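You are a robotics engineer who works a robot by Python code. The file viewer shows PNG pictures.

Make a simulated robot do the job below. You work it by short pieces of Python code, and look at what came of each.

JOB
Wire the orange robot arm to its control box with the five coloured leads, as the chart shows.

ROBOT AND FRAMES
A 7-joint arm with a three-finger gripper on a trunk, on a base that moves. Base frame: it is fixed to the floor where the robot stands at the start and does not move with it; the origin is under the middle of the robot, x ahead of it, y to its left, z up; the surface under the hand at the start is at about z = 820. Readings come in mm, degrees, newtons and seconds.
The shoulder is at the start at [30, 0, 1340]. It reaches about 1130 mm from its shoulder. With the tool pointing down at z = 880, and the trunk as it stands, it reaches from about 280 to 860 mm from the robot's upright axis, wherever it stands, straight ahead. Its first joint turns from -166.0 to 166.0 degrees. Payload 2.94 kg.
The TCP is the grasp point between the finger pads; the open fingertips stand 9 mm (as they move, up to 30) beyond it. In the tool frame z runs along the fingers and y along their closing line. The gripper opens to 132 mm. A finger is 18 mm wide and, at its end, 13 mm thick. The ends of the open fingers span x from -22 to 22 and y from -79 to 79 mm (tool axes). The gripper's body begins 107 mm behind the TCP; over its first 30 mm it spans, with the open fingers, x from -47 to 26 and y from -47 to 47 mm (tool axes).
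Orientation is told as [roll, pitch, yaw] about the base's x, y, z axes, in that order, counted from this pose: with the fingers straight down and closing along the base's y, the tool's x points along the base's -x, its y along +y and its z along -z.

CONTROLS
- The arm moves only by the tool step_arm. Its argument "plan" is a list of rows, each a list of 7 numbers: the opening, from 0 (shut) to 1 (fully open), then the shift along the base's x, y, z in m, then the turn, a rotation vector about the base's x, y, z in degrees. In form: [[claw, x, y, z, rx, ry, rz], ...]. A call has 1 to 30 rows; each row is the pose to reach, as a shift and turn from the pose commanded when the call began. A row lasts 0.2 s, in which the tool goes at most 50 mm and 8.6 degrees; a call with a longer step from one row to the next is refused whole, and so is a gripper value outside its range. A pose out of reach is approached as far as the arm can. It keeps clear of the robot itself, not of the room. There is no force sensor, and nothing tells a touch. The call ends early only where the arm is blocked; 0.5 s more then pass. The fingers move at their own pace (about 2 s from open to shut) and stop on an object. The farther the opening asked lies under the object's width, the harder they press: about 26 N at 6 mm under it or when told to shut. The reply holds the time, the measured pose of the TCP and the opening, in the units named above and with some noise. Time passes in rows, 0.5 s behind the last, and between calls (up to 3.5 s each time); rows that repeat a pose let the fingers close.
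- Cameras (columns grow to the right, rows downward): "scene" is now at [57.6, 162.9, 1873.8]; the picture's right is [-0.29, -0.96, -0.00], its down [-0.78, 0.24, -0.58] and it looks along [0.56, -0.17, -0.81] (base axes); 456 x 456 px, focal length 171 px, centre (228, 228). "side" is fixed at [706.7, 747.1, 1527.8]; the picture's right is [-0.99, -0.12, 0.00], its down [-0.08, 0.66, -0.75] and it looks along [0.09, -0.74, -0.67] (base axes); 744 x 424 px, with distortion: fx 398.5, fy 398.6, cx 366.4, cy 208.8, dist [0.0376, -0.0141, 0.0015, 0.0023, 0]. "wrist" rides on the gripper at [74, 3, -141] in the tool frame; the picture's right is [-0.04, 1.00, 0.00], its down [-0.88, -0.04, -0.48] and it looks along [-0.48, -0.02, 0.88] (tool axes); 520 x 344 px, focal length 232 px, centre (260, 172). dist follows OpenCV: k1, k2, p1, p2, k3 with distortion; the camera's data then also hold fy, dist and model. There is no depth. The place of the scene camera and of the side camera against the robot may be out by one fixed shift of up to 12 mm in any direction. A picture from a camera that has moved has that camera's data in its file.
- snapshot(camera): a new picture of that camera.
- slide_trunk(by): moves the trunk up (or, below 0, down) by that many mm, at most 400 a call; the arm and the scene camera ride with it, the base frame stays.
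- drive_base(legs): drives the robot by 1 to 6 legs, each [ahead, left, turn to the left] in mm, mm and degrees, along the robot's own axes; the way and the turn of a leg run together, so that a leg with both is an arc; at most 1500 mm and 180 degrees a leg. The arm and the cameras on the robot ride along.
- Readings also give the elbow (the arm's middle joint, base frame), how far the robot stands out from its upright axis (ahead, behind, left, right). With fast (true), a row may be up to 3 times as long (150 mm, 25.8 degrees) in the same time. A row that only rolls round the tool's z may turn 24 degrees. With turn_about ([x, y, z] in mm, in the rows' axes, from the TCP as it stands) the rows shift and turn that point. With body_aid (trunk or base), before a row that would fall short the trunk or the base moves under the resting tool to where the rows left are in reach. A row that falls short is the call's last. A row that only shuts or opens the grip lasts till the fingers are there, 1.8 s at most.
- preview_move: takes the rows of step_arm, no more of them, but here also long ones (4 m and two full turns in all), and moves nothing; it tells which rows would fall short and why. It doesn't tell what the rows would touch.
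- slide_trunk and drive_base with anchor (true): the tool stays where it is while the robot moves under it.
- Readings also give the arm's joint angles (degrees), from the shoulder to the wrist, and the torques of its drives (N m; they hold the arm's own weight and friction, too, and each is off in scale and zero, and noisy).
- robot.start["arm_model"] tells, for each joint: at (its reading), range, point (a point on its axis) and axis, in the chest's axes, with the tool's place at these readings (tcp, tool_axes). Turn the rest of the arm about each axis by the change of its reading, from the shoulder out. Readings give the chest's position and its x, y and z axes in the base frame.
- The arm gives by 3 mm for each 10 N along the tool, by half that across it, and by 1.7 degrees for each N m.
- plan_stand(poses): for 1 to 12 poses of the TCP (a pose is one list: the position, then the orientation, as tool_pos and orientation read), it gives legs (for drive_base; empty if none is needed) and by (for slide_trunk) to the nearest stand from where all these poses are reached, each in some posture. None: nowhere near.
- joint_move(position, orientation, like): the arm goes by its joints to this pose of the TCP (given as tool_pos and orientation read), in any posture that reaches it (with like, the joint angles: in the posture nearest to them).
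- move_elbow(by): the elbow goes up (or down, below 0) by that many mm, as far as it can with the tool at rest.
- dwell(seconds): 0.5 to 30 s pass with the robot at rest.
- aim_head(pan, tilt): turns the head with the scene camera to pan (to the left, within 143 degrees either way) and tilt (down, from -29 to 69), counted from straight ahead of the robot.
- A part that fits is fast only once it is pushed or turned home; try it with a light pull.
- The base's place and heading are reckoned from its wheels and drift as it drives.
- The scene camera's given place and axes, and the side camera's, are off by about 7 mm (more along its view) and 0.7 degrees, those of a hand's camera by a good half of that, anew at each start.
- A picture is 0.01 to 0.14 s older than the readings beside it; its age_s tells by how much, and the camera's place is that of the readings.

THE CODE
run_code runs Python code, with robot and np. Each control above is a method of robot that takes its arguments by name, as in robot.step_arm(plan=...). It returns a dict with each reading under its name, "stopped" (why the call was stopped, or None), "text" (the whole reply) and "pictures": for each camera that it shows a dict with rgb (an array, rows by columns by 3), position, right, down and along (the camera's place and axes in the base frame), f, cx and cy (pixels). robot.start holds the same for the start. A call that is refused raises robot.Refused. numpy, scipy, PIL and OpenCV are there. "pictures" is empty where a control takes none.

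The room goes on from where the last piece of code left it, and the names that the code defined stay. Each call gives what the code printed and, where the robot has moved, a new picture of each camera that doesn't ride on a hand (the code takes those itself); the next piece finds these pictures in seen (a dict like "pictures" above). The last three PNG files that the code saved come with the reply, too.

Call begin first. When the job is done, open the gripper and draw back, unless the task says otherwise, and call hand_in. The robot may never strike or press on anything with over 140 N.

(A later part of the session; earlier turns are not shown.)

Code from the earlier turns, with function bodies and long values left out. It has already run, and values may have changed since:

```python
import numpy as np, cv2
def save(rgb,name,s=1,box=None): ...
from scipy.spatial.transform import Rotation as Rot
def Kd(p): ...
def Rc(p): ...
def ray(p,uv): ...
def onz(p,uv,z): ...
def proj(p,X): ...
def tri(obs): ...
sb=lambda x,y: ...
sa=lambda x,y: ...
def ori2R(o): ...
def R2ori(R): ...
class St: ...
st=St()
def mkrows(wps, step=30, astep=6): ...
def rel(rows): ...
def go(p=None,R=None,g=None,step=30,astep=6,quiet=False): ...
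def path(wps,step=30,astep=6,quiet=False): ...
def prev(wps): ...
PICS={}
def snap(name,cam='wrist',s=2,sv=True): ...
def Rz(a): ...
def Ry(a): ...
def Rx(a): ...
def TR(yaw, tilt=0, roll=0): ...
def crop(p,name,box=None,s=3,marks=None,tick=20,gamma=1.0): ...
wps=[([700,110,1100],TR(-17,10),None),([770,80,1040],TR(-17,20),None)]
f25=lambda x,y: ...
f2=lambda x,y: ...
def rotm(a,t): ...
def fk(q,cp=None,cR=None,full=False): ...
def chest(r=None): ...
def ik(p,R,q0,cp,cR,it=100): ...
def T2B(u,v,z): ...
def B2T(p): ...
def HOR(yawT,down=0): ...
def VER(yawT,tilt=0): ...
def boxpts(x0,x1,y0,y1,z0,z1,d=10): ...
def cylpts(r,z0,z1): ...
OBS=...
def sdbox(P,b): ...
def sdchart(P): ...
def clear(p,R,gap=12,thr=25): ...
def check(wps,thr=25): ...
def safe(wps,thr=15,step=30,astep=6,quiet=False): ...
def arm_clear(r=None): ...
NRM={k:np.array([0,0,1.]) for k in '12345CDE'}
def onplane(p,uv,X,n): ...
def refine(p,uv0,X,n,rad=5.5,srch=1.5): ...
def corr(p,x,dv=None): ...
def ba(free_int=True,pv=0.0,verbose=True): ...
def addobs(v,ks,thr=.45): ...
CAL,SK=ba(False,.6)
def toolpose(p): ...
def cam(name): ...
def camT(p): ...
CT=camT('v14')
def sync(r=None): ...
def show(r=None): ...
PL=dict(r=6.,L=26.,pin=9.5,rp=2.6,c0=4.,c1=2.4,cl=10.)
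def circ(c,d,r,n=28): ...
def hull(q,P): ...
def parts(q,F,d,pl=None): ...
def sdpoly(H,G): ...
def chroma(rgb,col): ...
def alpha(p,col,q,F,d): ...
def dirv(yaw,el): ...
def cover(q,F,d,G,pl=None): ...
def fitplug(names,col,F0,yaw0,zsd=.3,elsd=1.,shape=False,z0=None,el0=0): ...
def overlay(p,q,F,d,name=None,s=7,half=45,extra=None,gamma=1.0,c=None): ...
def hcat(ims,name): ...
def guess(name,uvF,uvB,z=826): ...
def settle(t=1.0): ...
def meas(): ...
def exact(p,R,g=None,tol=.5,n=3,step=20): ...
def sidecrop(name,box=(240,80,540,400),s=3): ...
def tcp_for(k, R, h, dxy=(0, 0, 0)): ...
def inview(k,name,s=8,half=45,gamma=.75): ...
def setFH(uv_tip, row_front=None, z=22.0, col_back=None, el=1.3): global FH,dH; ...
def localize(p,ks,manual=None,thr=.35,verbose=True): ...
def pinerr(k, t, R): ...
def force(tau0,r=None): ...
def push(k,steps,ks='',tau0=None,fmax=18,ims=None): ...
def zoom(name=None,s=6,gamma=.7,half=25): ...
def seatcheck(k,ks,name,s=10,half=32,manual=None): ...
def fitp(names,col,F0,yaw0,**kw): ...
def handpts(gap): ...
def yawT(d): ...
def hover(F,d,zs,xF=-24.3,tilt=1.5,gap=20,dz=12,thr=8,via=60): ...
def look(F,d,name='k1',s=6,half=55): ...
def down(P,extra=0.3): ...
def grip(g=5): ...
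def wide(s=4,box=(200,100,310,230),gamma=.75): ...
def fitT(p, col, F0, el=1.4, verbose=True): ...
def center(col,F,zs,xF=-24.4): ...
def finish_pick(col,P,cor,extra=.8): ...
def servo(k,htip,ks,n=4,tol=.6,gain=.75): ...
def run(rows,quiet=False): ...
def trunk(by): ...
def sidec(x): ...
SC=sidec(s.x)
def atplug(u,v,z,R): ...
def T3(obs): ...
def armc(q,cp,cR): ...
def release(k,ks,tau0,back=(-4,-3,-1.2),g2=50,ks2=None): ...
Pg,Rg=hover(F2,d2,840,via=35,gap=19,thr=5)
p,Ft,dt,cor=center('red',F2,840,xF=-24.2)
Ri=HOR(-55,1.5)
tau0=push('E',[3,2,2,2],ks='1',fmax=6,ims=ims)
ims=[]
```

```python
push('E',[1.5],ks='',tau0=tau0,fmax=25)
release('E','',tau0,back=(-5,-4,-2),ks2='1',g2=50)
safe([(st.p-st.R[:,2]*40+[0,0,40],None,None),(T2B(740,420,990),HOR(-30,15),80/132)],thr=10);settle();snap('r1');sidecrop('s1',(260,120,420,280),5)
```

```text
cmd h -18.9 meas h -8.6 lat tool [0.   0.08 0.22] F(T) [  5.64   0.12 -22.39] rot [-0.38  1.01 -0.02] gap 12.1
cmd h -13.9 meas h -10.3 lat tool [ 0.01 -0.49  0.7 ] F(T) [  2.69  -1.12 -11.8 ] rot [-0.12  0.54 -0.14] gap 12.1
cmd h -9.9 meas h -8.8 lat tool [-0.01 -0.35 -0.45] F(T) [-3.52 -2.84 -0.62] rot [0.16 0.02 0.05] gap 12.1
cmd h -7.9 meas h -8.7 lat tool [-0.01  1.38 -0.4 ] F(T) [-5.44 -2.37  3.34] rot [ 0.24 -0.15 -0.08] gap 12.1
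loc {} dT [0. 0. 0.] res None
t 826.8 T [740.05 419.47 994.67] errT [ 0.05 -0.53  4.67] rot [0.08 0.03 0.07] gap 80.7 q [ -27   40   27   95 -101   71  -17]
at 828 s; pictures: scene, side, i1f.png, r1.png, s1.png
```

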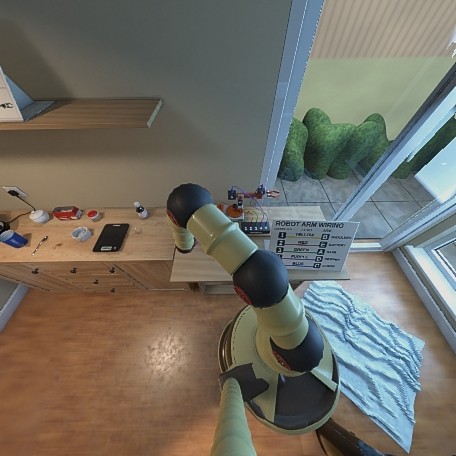

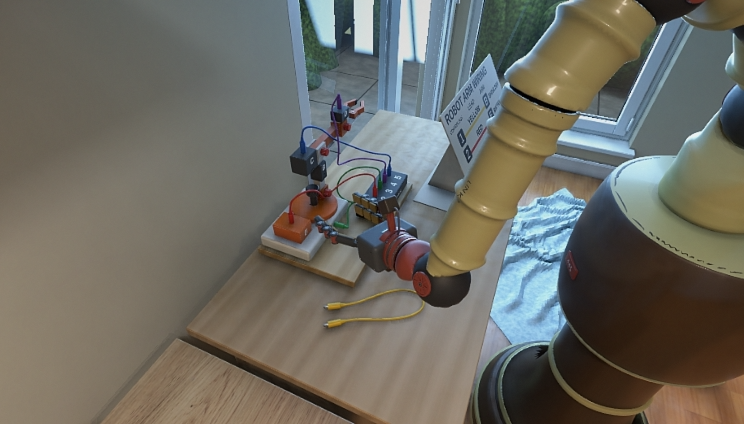

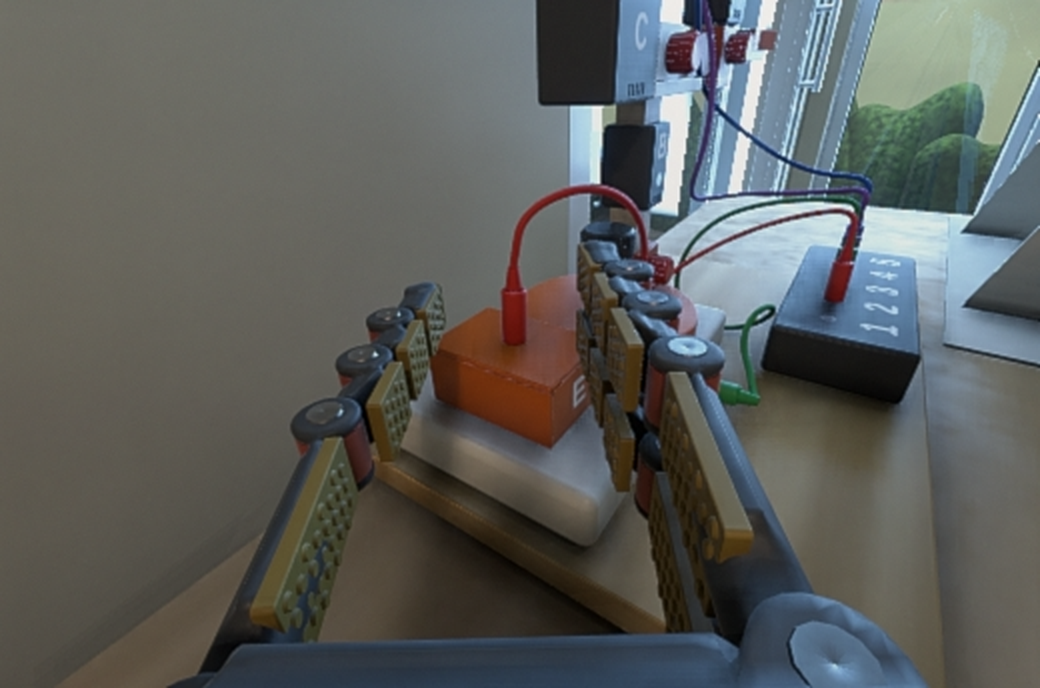

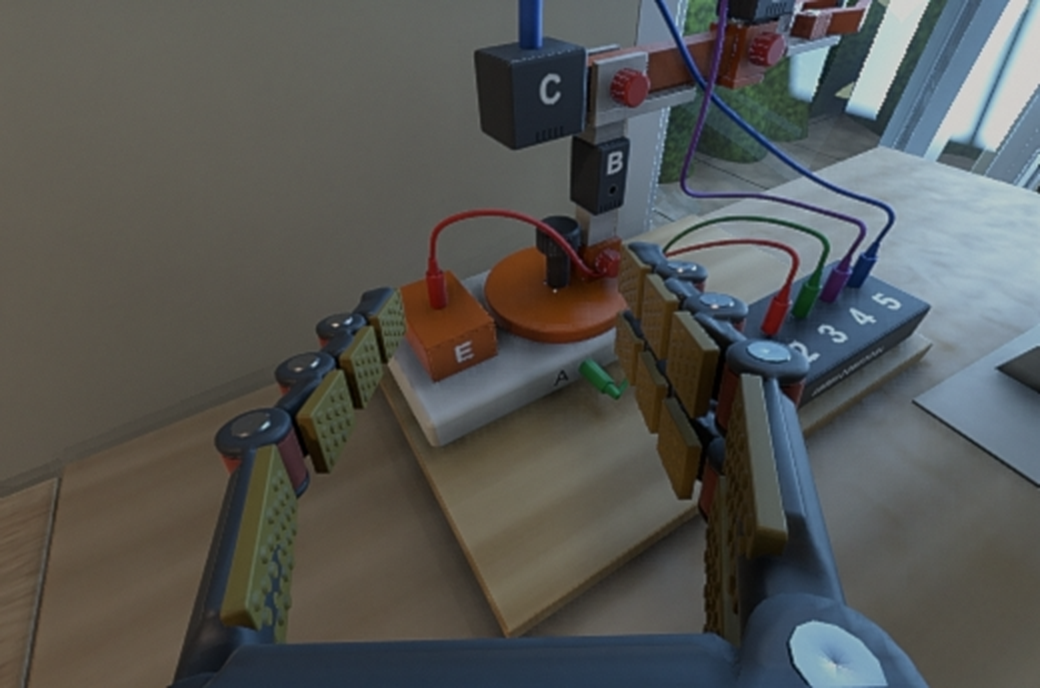

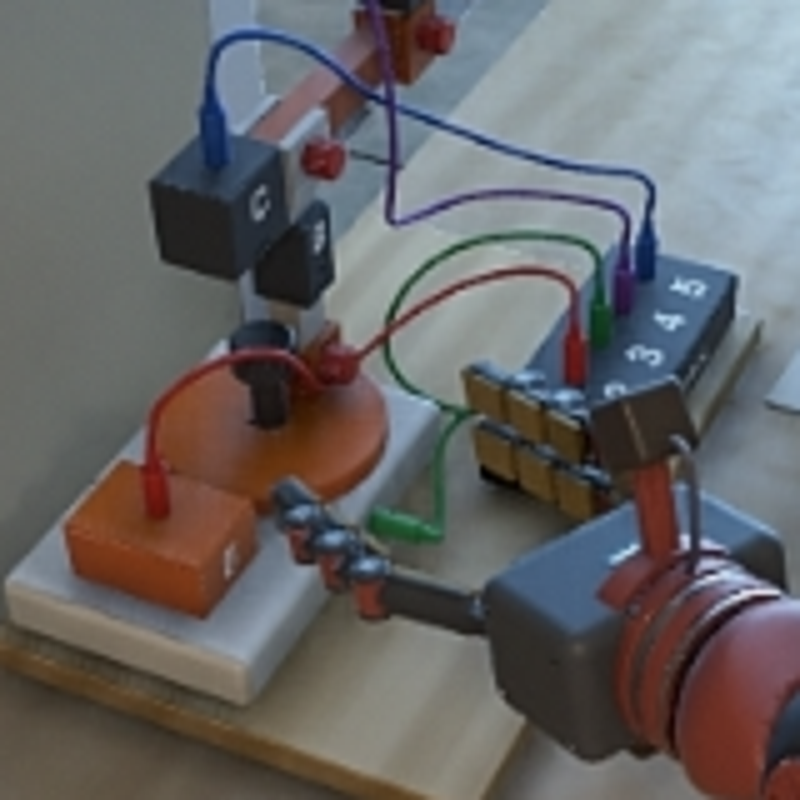

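```python
import inspect
p=snap('s1','side',s=2); p=snap('w1',s=2)
print(OBS); print({k:B2T(v) for k,v in SK.items()}); print({k:B2T(v) for k,v in NRM.items()}); print(PL)
```

```text
{'table': (422, 950, -330, 1400, 700, 820), 'board': (706, 935, 78, 450, 820, 839.5), 'box': (719, 792, 84, 261, 840, 872.4), 'tbase': (820, 950, 250, 432, 840, 868), 'E': (849, 920, 373, 426, 868, 902), 'col': (866, 905, 250, 315, 868, 1000), 'B': (868, 902, 255, 282, 935, 990), 'C': (862, 904, 295, 347, 998, 1042), 'boom': (868, 902, 40, 300, 995, 1036), 'D': (871, 899, 125, 171, 1030, 1062.5), 'wall': (965, 1100, -400, 1400, 0, 2500), 'tturn': (830, 940, 252, 365, 868, 880), 'knobL': (857, 870, 257, 279, 886, 908), 'knobU': (856, 870, 257, 280, 1005, 1029), 'knobW': (857, 870, 144, 166, 1009, 1032)}
{'1': array([764.33, 235.34, 872.36]), '2': array([764.25, 203.4 , 872.38]), '3': array([764.25, 171.48, 872.43]), '4': array([764.2 , 139.54, 872.4 ]), '5': array([764.15, 107.58, 872.27]), 'A': array([819.79, 321.18, 853.91]), 'B': array([868.83, 268.22, 953.22]), 'C': array([ 885.26,  321.07, 1041.81]), 'D': array([ 884.88,  146.63, 1062.26]), 'E': array([885.15, 398.94, 901.57])}
{'1': array([0., 0., 1.]), '2': array([0., 0., 1.]), '3': array([0., 0., 1.]), '4': array([0., 0., 1.]), '5': array([0., 0., 1.]), 'C': array([0., 0., 1.]), 'D': array([0., 0., 1.]), 'E': array([0., 0., 1.]), 'A': array([-1., -0.,  0.]), 'B': array([-1., -0.,  0.])}
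{'r': 5.5, 'L': 25.8, 'pin': 10.0, 'rp': 2.3, 'c0': 3.7, 'c1': 2.3, 'cl': 10.0}
at 828 s; pictures: s1.png, w1.png
```

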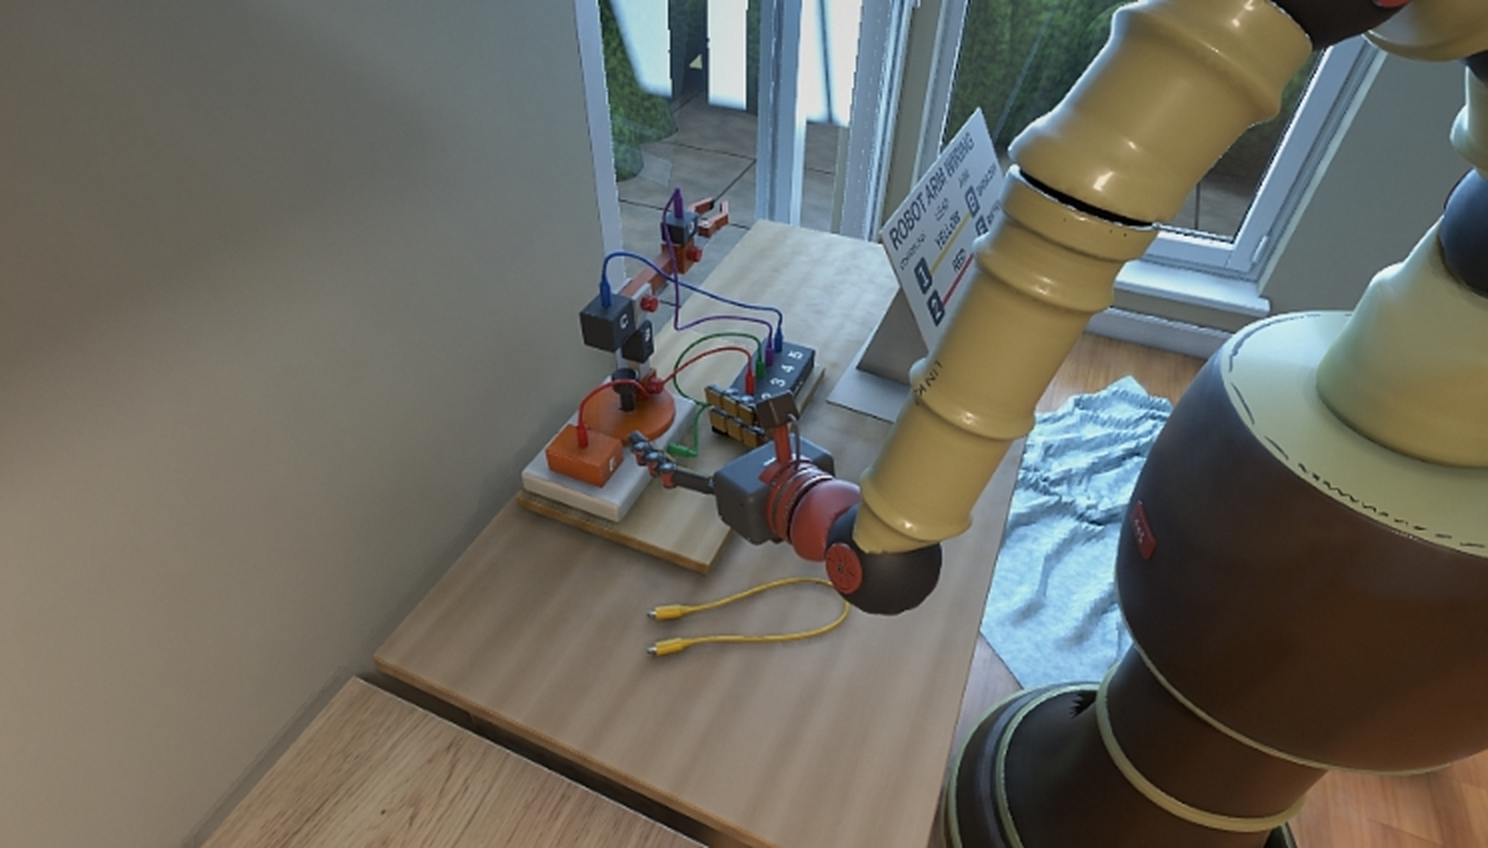

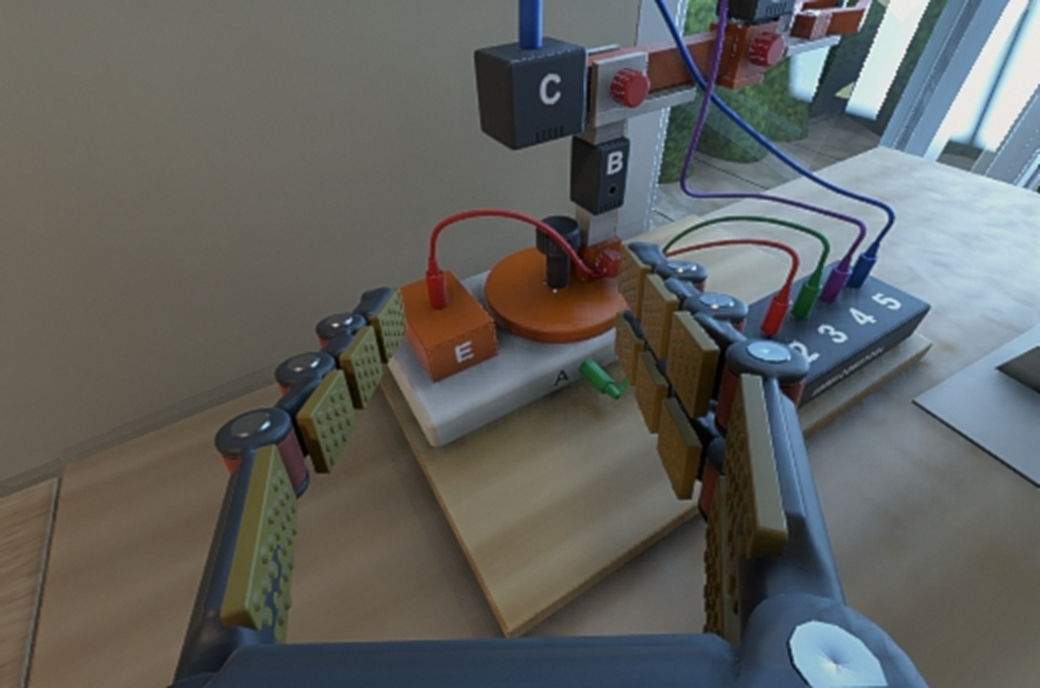

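```python
im=sidecrop('s1',(300,260,450,350),8)
for a,b in [((657,613),(682,610)),((656,651),(682,646))]:
    A=onz(SC,f2(a),825.8);Bk=onz(SC,f2(b),825.8);print(B2T(A),B2T(Bk),yawT(A-Bk))
for a in [(740,595),(800,581),(846,600),(830,627),(740,640)]:
    print(B2T(onz(SC,f2(a),822.5)))
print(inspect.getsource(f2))
wps=[(T2B(690,470,1060),HOR(-45,45),None),(T2B(660,500,1040),VER(135),None)]
print(check(wps));prev(wps)
```

```text
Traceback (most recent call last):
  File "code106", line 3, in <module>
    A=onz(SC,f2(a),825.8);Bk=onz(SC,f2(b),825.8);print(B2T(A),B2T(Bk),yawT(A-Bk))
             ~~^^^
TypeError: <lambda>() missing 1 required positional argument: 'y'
at 828 s; pictures: s1.png
```

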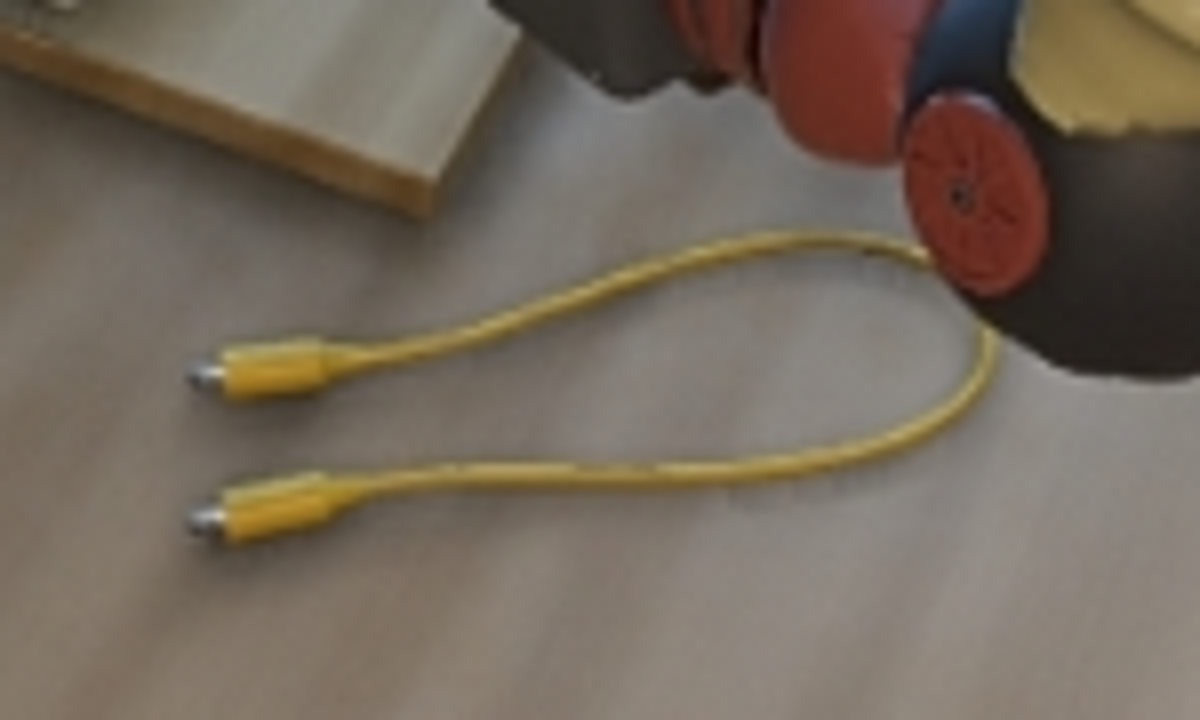

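```python
for a,b in [((657,613),(682,610)),((656,651),(682,646))]:
    A=onz(SC,f2(*a),825.8);Bk=onz(SC,f2(*b),825.8);print(B2T(A),B2T(Bk),yawT(A-Bk))
for a in [(740,595),(800,581),(846,600),(830,627),(740,640)]:
    print(B2T(onz(SC,f2(*a),822.5)))
wps=[(T2B(690,470,1060),HOR(-45,45),None),(T2B(660,500,1040),VER(135),None)]
print(check(wps));r=prev(wps)
print(st.r['joint angles'], st.r['text'])
```

```text
[732.62 516.52 825.8 ] [710.86 502.7  825.8 ] 32.40557156006099
[712.44 555.65 825.8 ] [691.63 540.13 825.8 ] 36.71224522738386
[664.9 458.9 822.5]
[613.8  415.92 822.5 ]
[561.5  418.68 822.5 ]
[565.95 456.63 822.5 ]
[642.91 508.26 822.5 ]
{}
every row is in reach
[-27.2, 40.5, 27.3, 95.1, -100.9, 71.0, -17.1] time_s: 827.8
tool_pos: [831.4, 186.3, 995.7]
orientation: [-0.2, 75.0, 132.9]
finger_gap: 80.7
joint angles: [-27.2, 40.5, 27.3, 95.1, -100.9, 71.0, -17.1]
joint torques: [-0.12, -33.41, -19.0, -5.09, -0.71, 2.4, 0.05]
elbow: [506.9, 296.8, 1452.9]
trunk travel left (down, up): [-300.0, 240.0]
robot x, y, heading: [147.2, 131.0, 0.2]
stands out: [741.0, 288.0, 311.0, 270.0]
chest position: [153.1, 132.7, 1235.6]
chest axes: [[1.0, -0.0013, -0.0052], [0.0012, 1.0, -0.0029], [0.0052, 0.0029, 1.0]]
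head pan, tilt: [-16.8, 54.3]
at 828 s; pictures: scene, side
```

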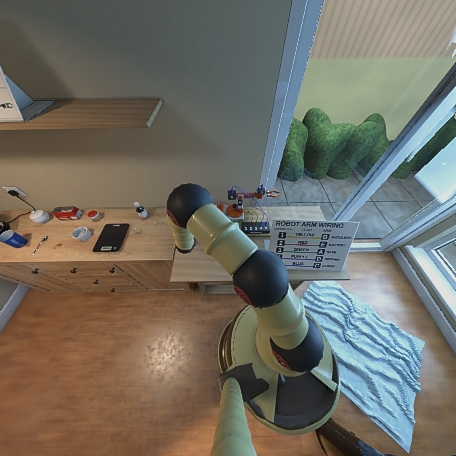

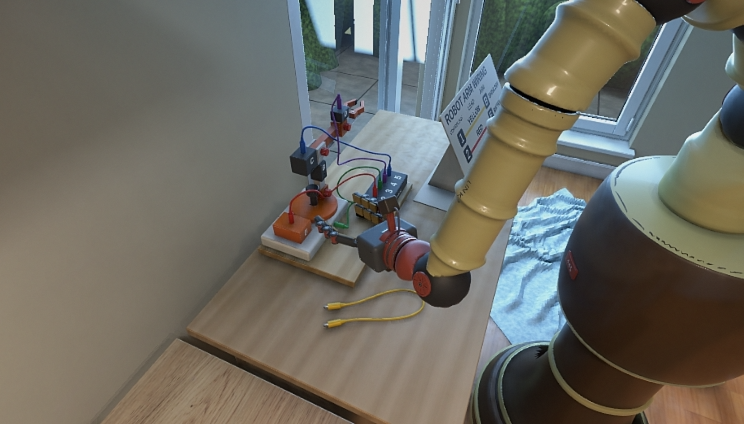

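```python
safe([(T2B(690,470,1060),HOR(-45,45),None),(T2B(660,500,1040),VER(135),None)],quiet=True);show()
safe([(T2B(700,510,990),VER(80),40/132),(T2B(712,510,925),VER(33),40/132)],quiet=True);settle(1.5);show()
p=snap('a1',s=2.5)
```

```text
t 831.8 T [ 661.15  500.59 1040.35] errT [1.15 0.59 0.35] rot [ 0.13  0.13 -0.15] gap 80.7 q [ -14   31    9   94    0   46 -104]
t 837.3 T [712.69 511.25 925.9 ] errT [0.69 1.25 0.9 ] rot [ 0.32 -0.33  0.05] gap 40.3 q [-13  44  12  84   0  40  -3]
at 837 s; pictures: scene, side, a1.png
```

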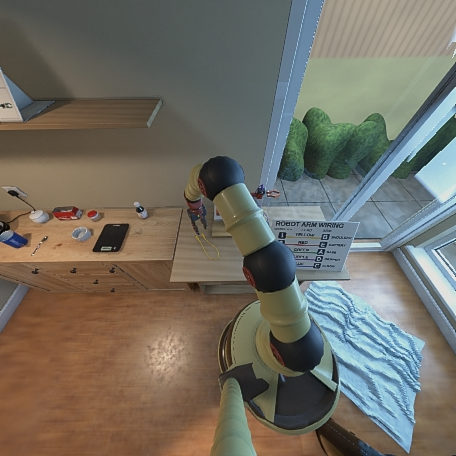

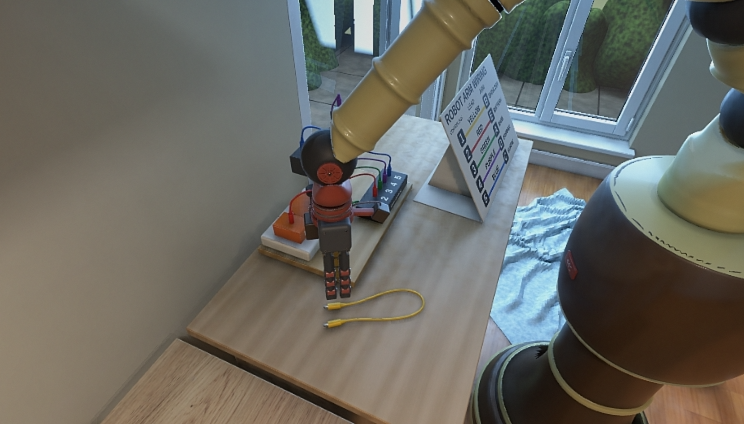

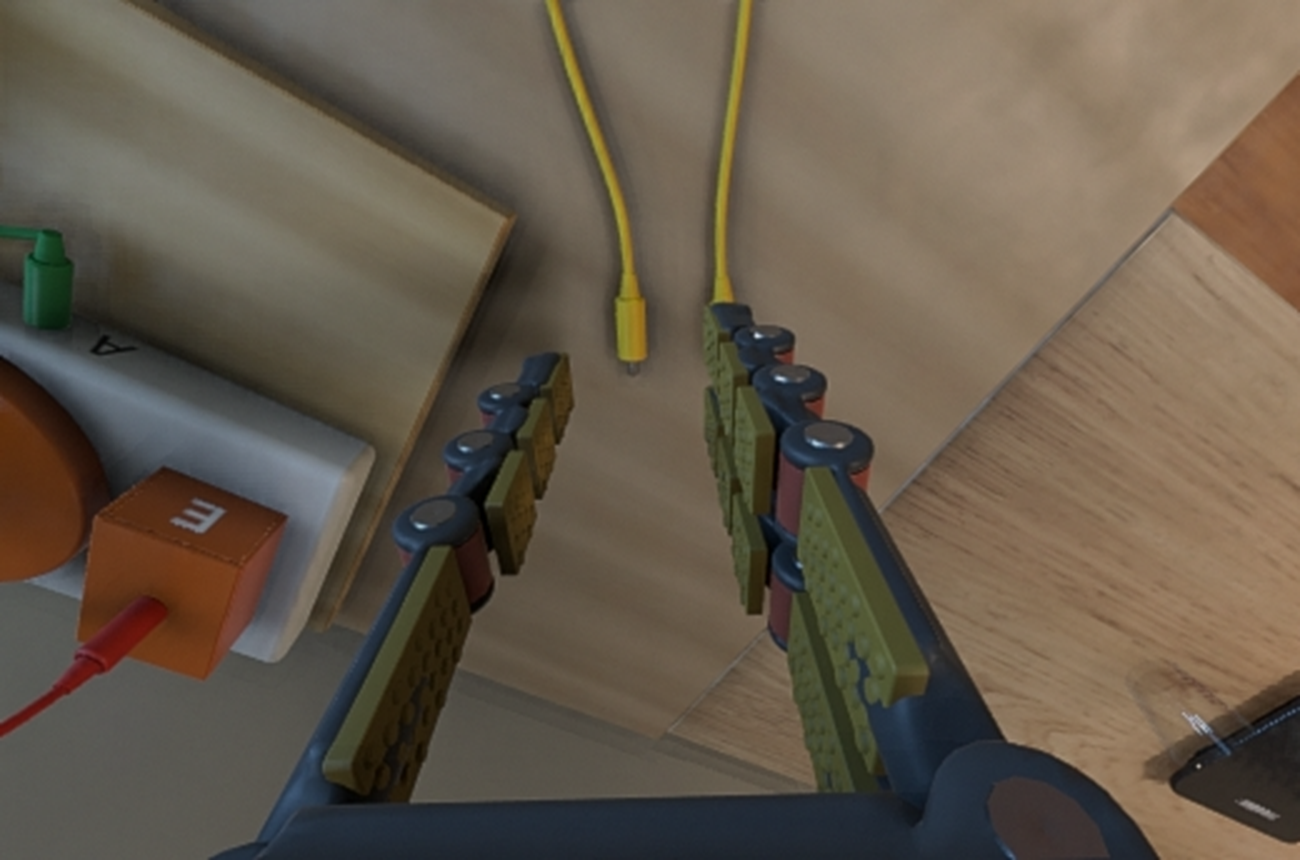

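```python
def RB(phi,tilt=1.4):
    # plug axis along +u, hand coming from the left (+v) at phi degrees from the vertical
    ax=T2B(1,0,0)-T2B(0,0,0)
    return Rot.from_rotvec(-np.radians(phi)*ax).as_matrix()@VER(0,tilt)
for phi in (50,55,60,65,70,75,80):
    R=RB(phi);P=SK['B']-R@np.array([-24.3,0,22])
    print(phi,'z',B2T(R[:,2]),'y',B2T(R[:,1]),B2T(P),{k:float(v) for k,v in clear(P,R,12,25).items()},'|open',{k:float(v) for k,v in clear(P,R,20,10).items()})
go(T2B(692,545,915),VER(36),quiet=True);settle(1.2);show();p=snap('a1',s=2.5)
```

```text
50 z [ 0.02 -0.77 -0.64] y [ 0.    0.64 -0.77] [844.   284.62 966.97] {'fing-col': -0.7, 'fing-B': 1.3, 'fing-C': 1.6, 'fing-boom': 15.2, 'fing-knobU': 9.1, 'body-C': 11.7} |open {'fing-col': -0.7, 'fing-B': 1.3, 'fing-C': 3.2, 'fing-knobU': 6.4}
55 z [ 0.02 -0.82 -0.57] y [ 0.    0.57 -0.82] [844.   285.75 965.49] {'fing-col': -0.7, 'fing-B': 1.3, 'fing-C': 7.5, 'fing-boom': 15.4, 'fing-knobU': 11.5, 'body-C': 13.6} |open {'fing-col': -0.7, 'fing-B': 1.3, 'fing-C': 9.1, 'fing-knobU': 8.0}
60 z [ 0.02 -0.87 -0.5 ] y [ 0.    0.5  -0.87] [844.   286.76 963.92] {'fing-col': -0.7, 'fing-B': 1.3, 'fing-C': 9.1, 'fing-boom': 15.5, 'fing-knobU': 14.4, 'body-C': 16.4} |open {'fing-col': -0.7, 'fing-B': 1.3, 'fing-C': 9.1}
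65 z [ 0.02 -0.91 -0.42] y [ 0.    0.42 -0.91] [844.   287.62 962.26] {'fing-col': -0.7, 'fing-B': 1.3, 'fing-C': 9.1, 'fing-boom': 15.6, 'fing-knobU': 17.8, 'body-C': 20.0} |open {'fing-col': -0.7, 'fing-B': 1.3, 'fing-C': 9.1}
70 z [ 0.02 -0.94 -0.34] y [-0.    0.34 -0.94] [844.   288.33 960.54] {'fing-col': -0.7, 'fing-B': 1.3, 'fing-C': 9.1, 'fing-boom': 16.2, 'fing-knobU': 20.0} |open {'fing-col': -0.7, 'fing-B': 1.3, 'fing-C': 9.1}
75 z [ 0.02 -0.97 -0.26] y [ 0.    0.26 -0.97] [844.   288.89 958.76] {'fing-col': -0.7, 'fing-B': 1.3, 'fing-C': 9.2, 'fing-boom': 17.4, 'fing-knobU': 22.3} |open {'fing-col': -0.7, 'fing-B': 1.3, 'fing-C': 9.1}
80 z [ 0.02 -0.98 -0.17] y [ 0.    0.17 -0.98] [844.   289.3  956.93] {'fing-col': -0.7, 'fing-B': 1.3, 'fing-C': 9.5, 'fing-boom': 18.8, 'fing-knobU': 24.4} |open {'fing-col': -0.7, 'fing-B': 1.3, 'fing-C': 9.4}
t 839.3 T [693.12 545.91 915.2 ] errT [1.12 0.91 0.2 ] rot [ 0.3  -0.25 -0.02] gap 40.3 q [-16  44  13  83   0  39  -3]
at 839 s; pictures: scene, side, a1.png
```

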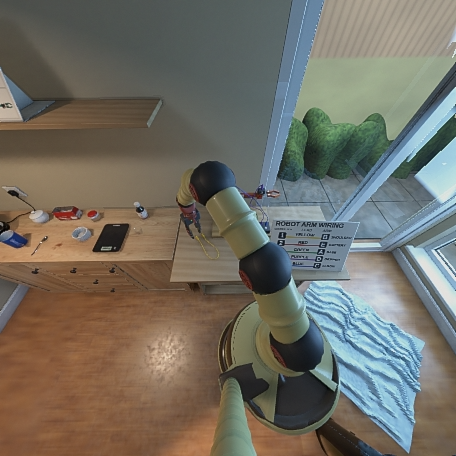

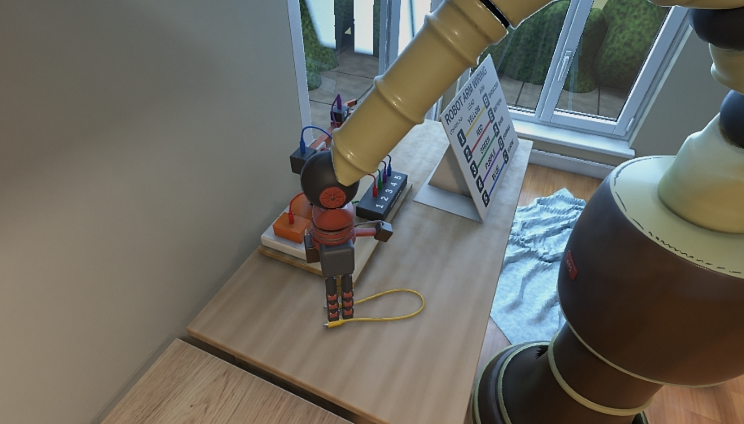

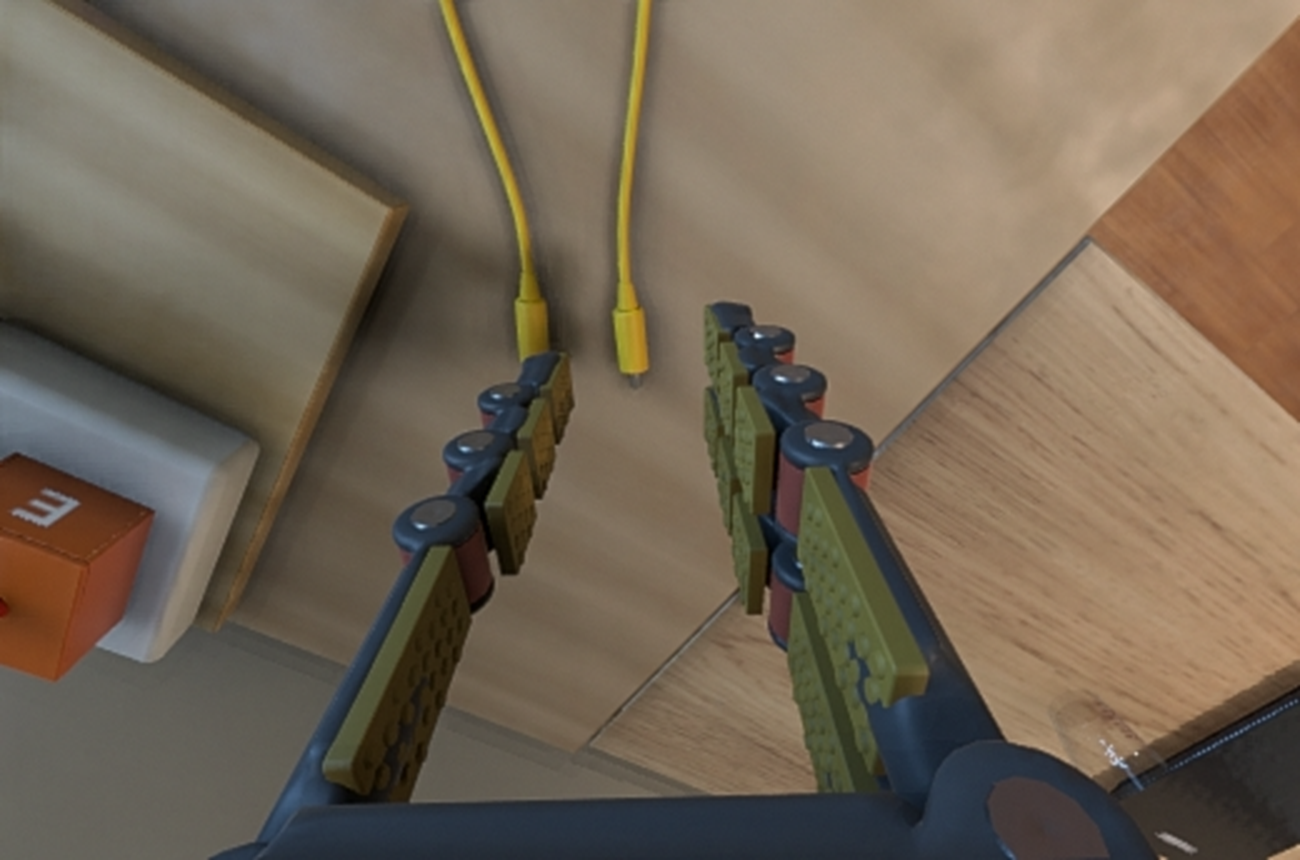

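```python
col='yellow'
Fa,ya=guess('a1',f25(634,372),f25(629,310),825.8)
F2,d2=fitp(['a1'],col,Fa,ya,zsd=.01,elsd=.01)
overlay(PICS['a1'],cam('a1'),F2,d2,'o1',s=10,half=35,gamma=.8)
```

```text
plug T [713.55 556.56 825.8 ] yawT 37.9 el -0.0 r,L [ 6.  26.4] rms 0.39
at 839 s; pictures: o1.png
```

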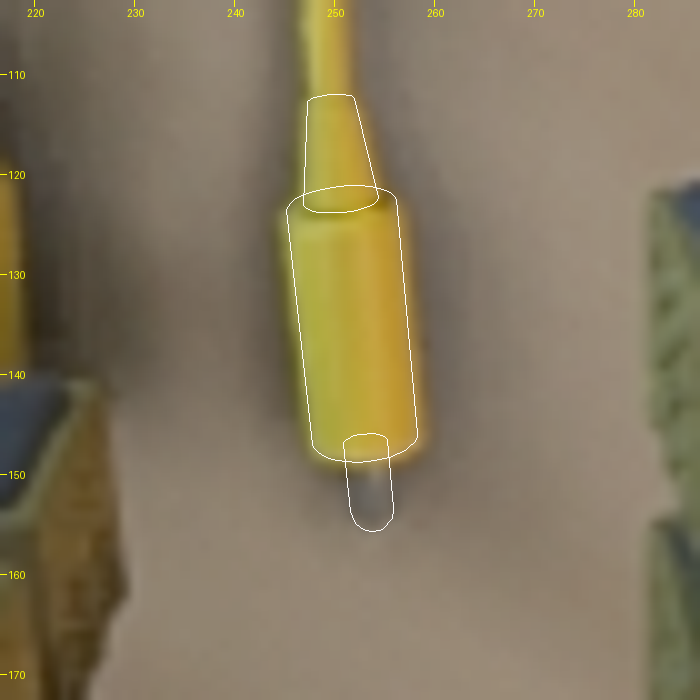

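```python
Pg,Rg=hover(F2,d2,820,via=40,gap=20,thr=5)
p,Ft,dt,cor=center(col,F2,820);print('cor',B2T(cor), st.R.T@cor)
c=proj(CT,Ft-dt*10)
hcat([overlay(p,CT,Ft,dt,None,s=8,half=40,gamma=.7),crop(p,None,(c[0]-40,c[1]-40,c[0]+40,c[1]+40),8,tick=10,gamma=.7)],'k1')
```

```text
clear at grip {'fing-table': -1.0}
exact: T [693.93 541.2  858.99] res [-0.01  0.43 -0.11] off [-1.13  0.09 -1.15] rot [ 0.22 -0.02 -0.08] gap 20.2
in tool F [-22.4   -0.72  33.99] yaw 0.1 rms 0.12
cor [-1.02 -1.96 -0.06] [ 2.01 -0.92  0.01]
at 845 s; pictures: scene, side, k1.png
```

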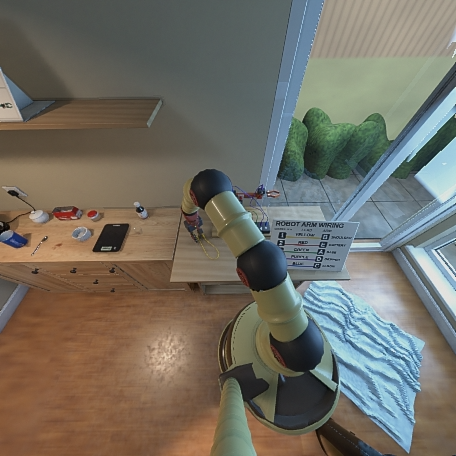

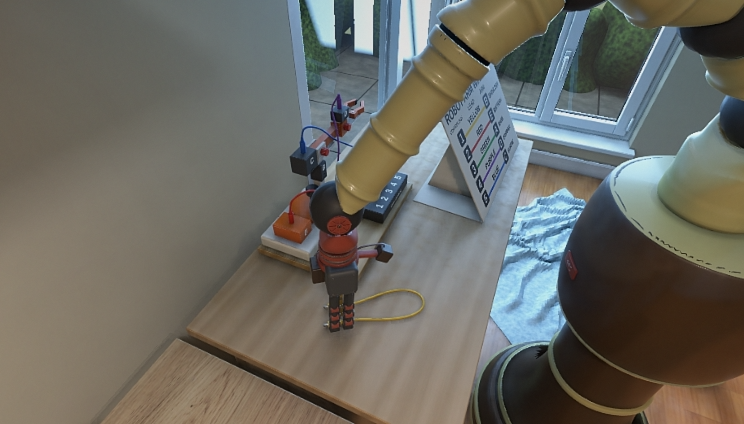

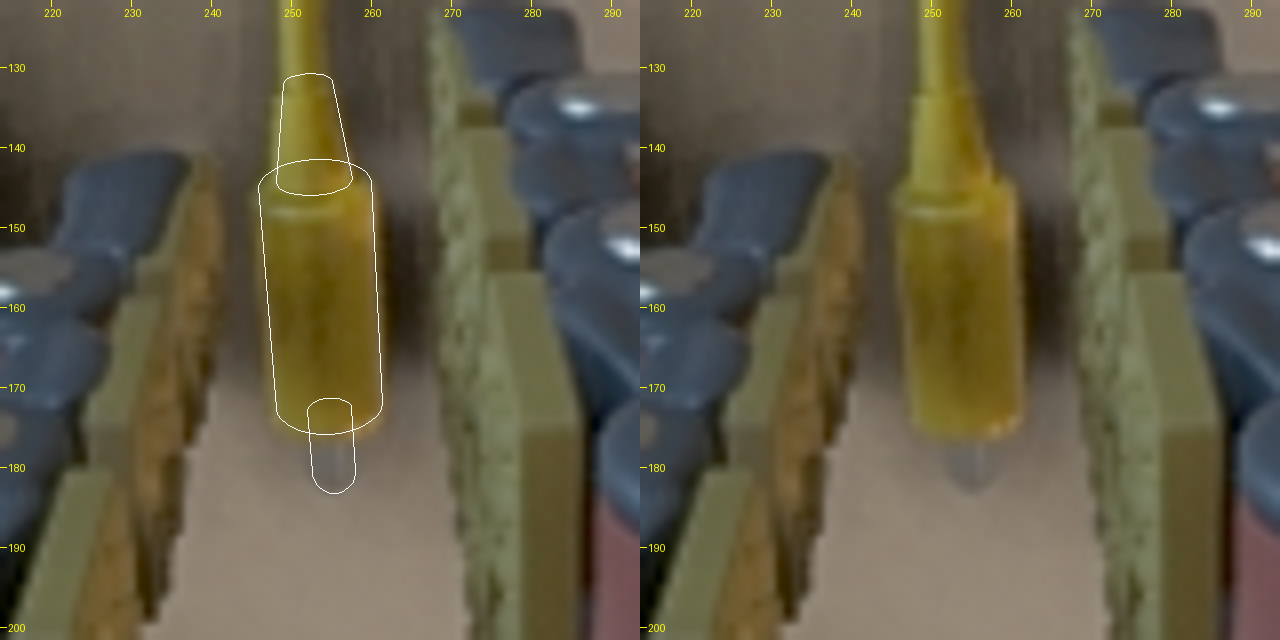

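```python
FH,dH=finish_pick(col,Pg,cor*.8,extra=.8)
```

```text
t 846.5 T [693.62 539.83 846.42] errT [1.63 0.54 1.32] rot [ 0.4   0.   -0.14] gap 20.2 q [-16  49  16  81   1  32  -6]
F [ 0.68 -0.72 -2.75]
in tool F [-24.49   0.08  21.99] yaw 1.1 rms 0.15
gap 11.6
in tool F [-25.07   0.47  21.99] yaw 1.4 rms 0.2
gap 11.6
at 851 s; pictures: scene, side, k4.png
```

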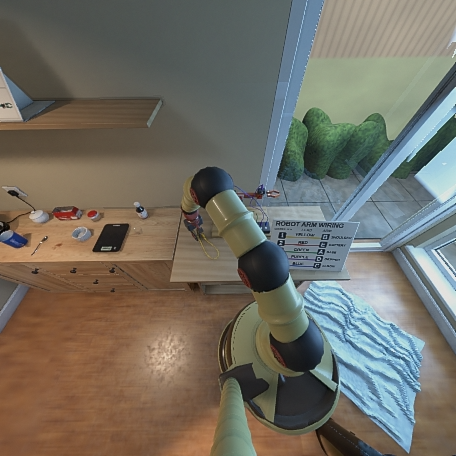

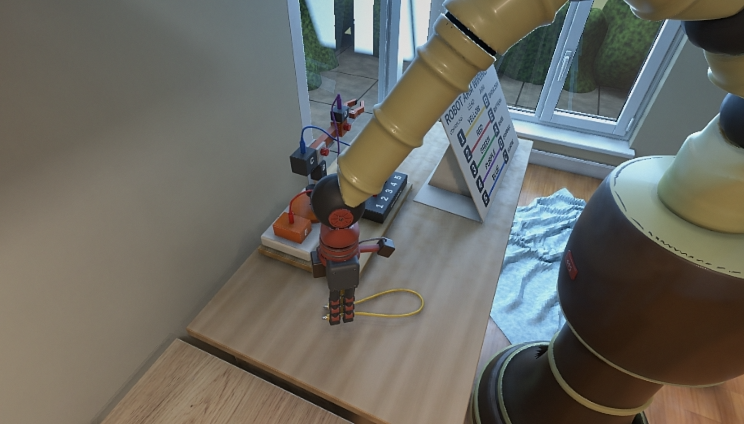

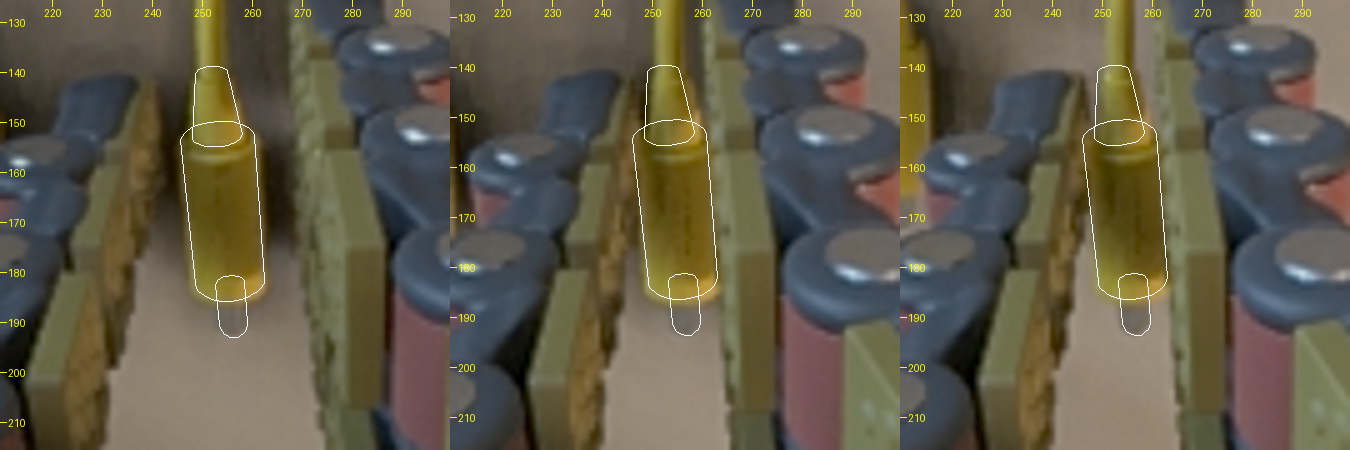

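```python
safe([(T2B(670,525,960),VER(45),None),(T2B(650,510,1100),VER(90),None),(T2B(660,500,1200),VER(135),None)],quiet=True,step=20,thr=10);show()
sidecrop('s0',(200,100,560,400),3)
safe([(T2B(675,490,1250),HOR(-45,45),None),(T2B(690,470,1235),HOR(-35,1.5),None)],quiet=True,step=15,astep=4);settle(3);show()
sidecrop('s1',(200,60,560,400),3);p=snap('w1')
```

```text
t 855.8 T [ 660.66  500.94 1200.3 ] errT [0.66 0.94 0.3 ] rot [ 0.06  0.16 -0.03] gap 12.1 q [ -14   22    6   88    0   64 -104]
t 864.7 T [ 691.18  469.99 1234.04] errT [ 1.18 -0.01 -0.96] rot [ 0.15  0.21 -0.15] gap 12.1 q [-36  26  21  98 -91  88 -34]
at 865 s; pictures: scene, side, s0.png, s1.png, w1.png
```

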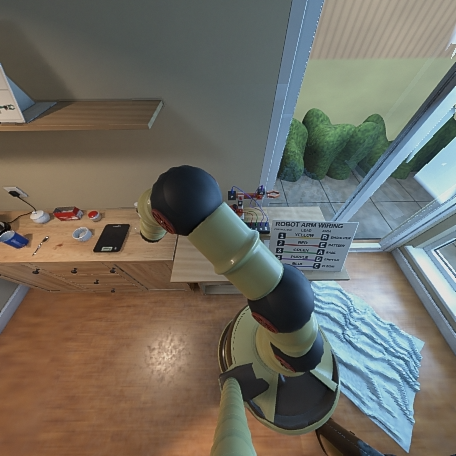

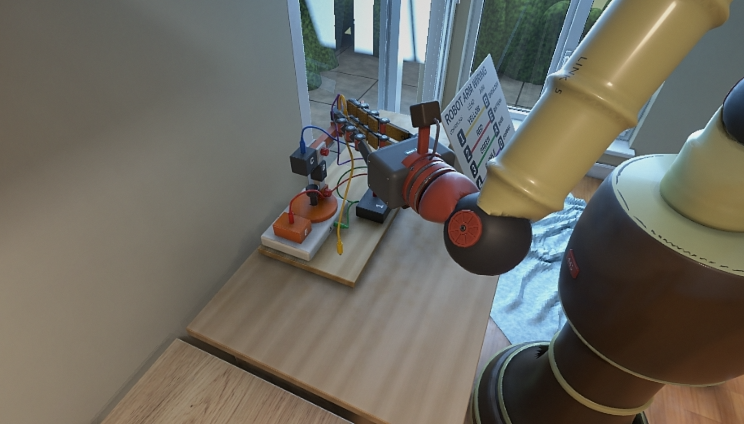

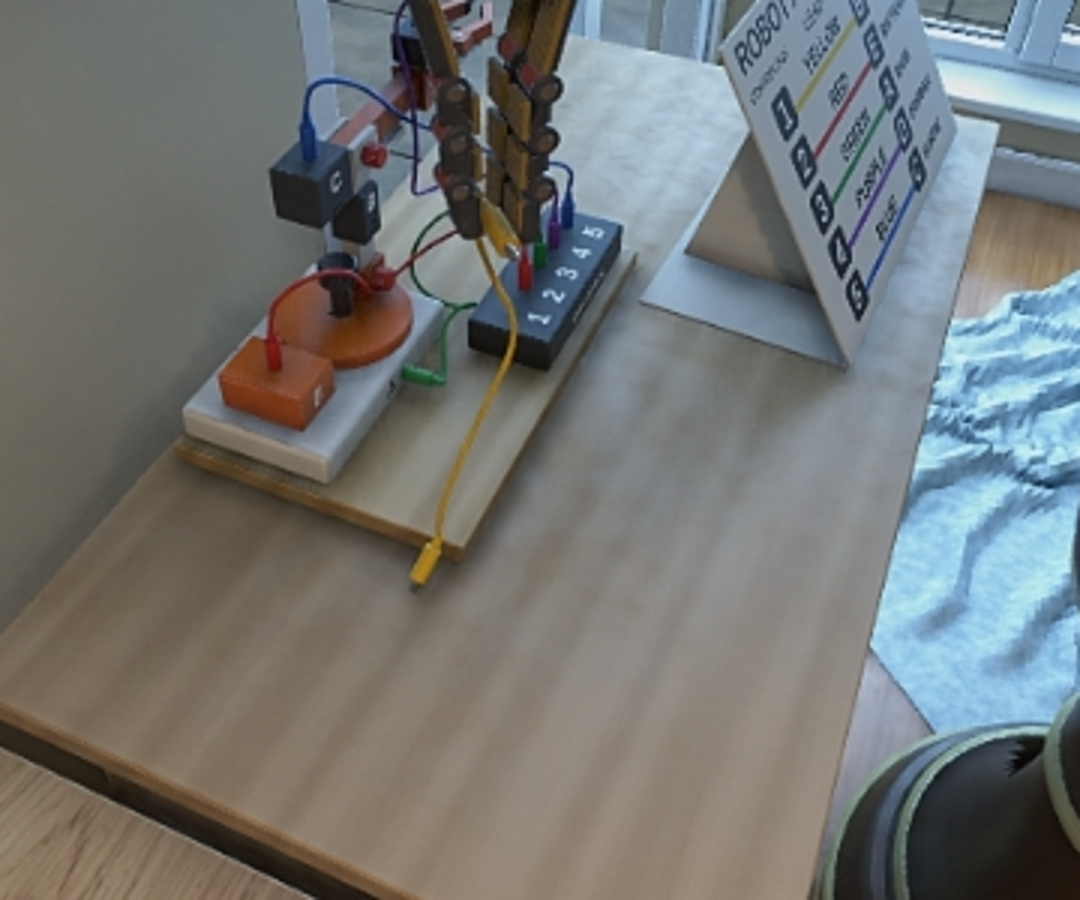

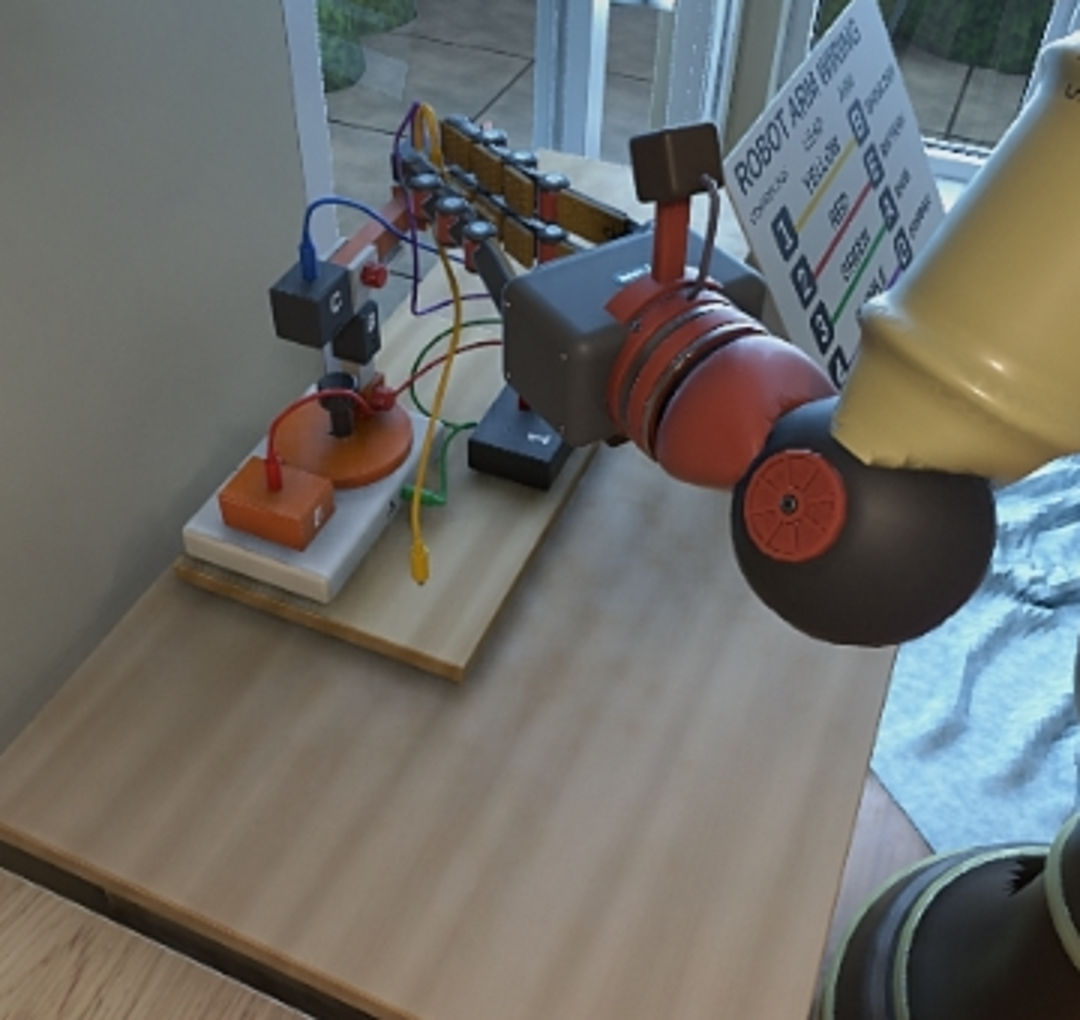

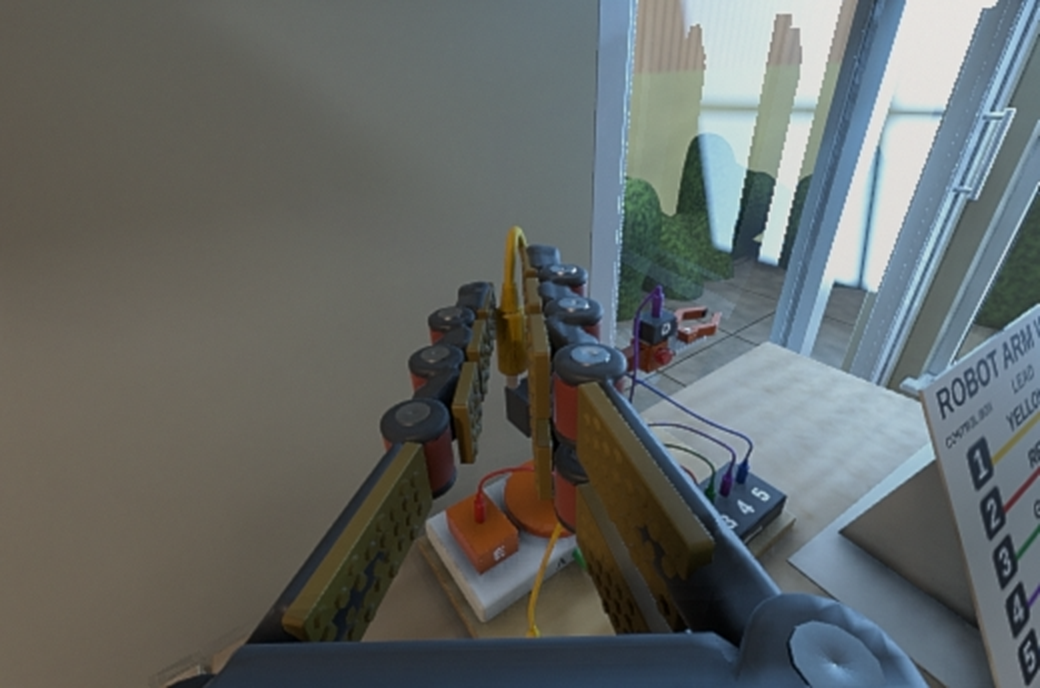

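```python
im=crop(PICS['w1'],None,(240,280,300,330),10,tick=10,gamma=.8); im2=crop(PICS['s1'],None,(315,220,365,270),10,tick=10,gamma=.8); hcat([im,im2],'c1')
```

```text
at 865 s; pictures: c1.png
```

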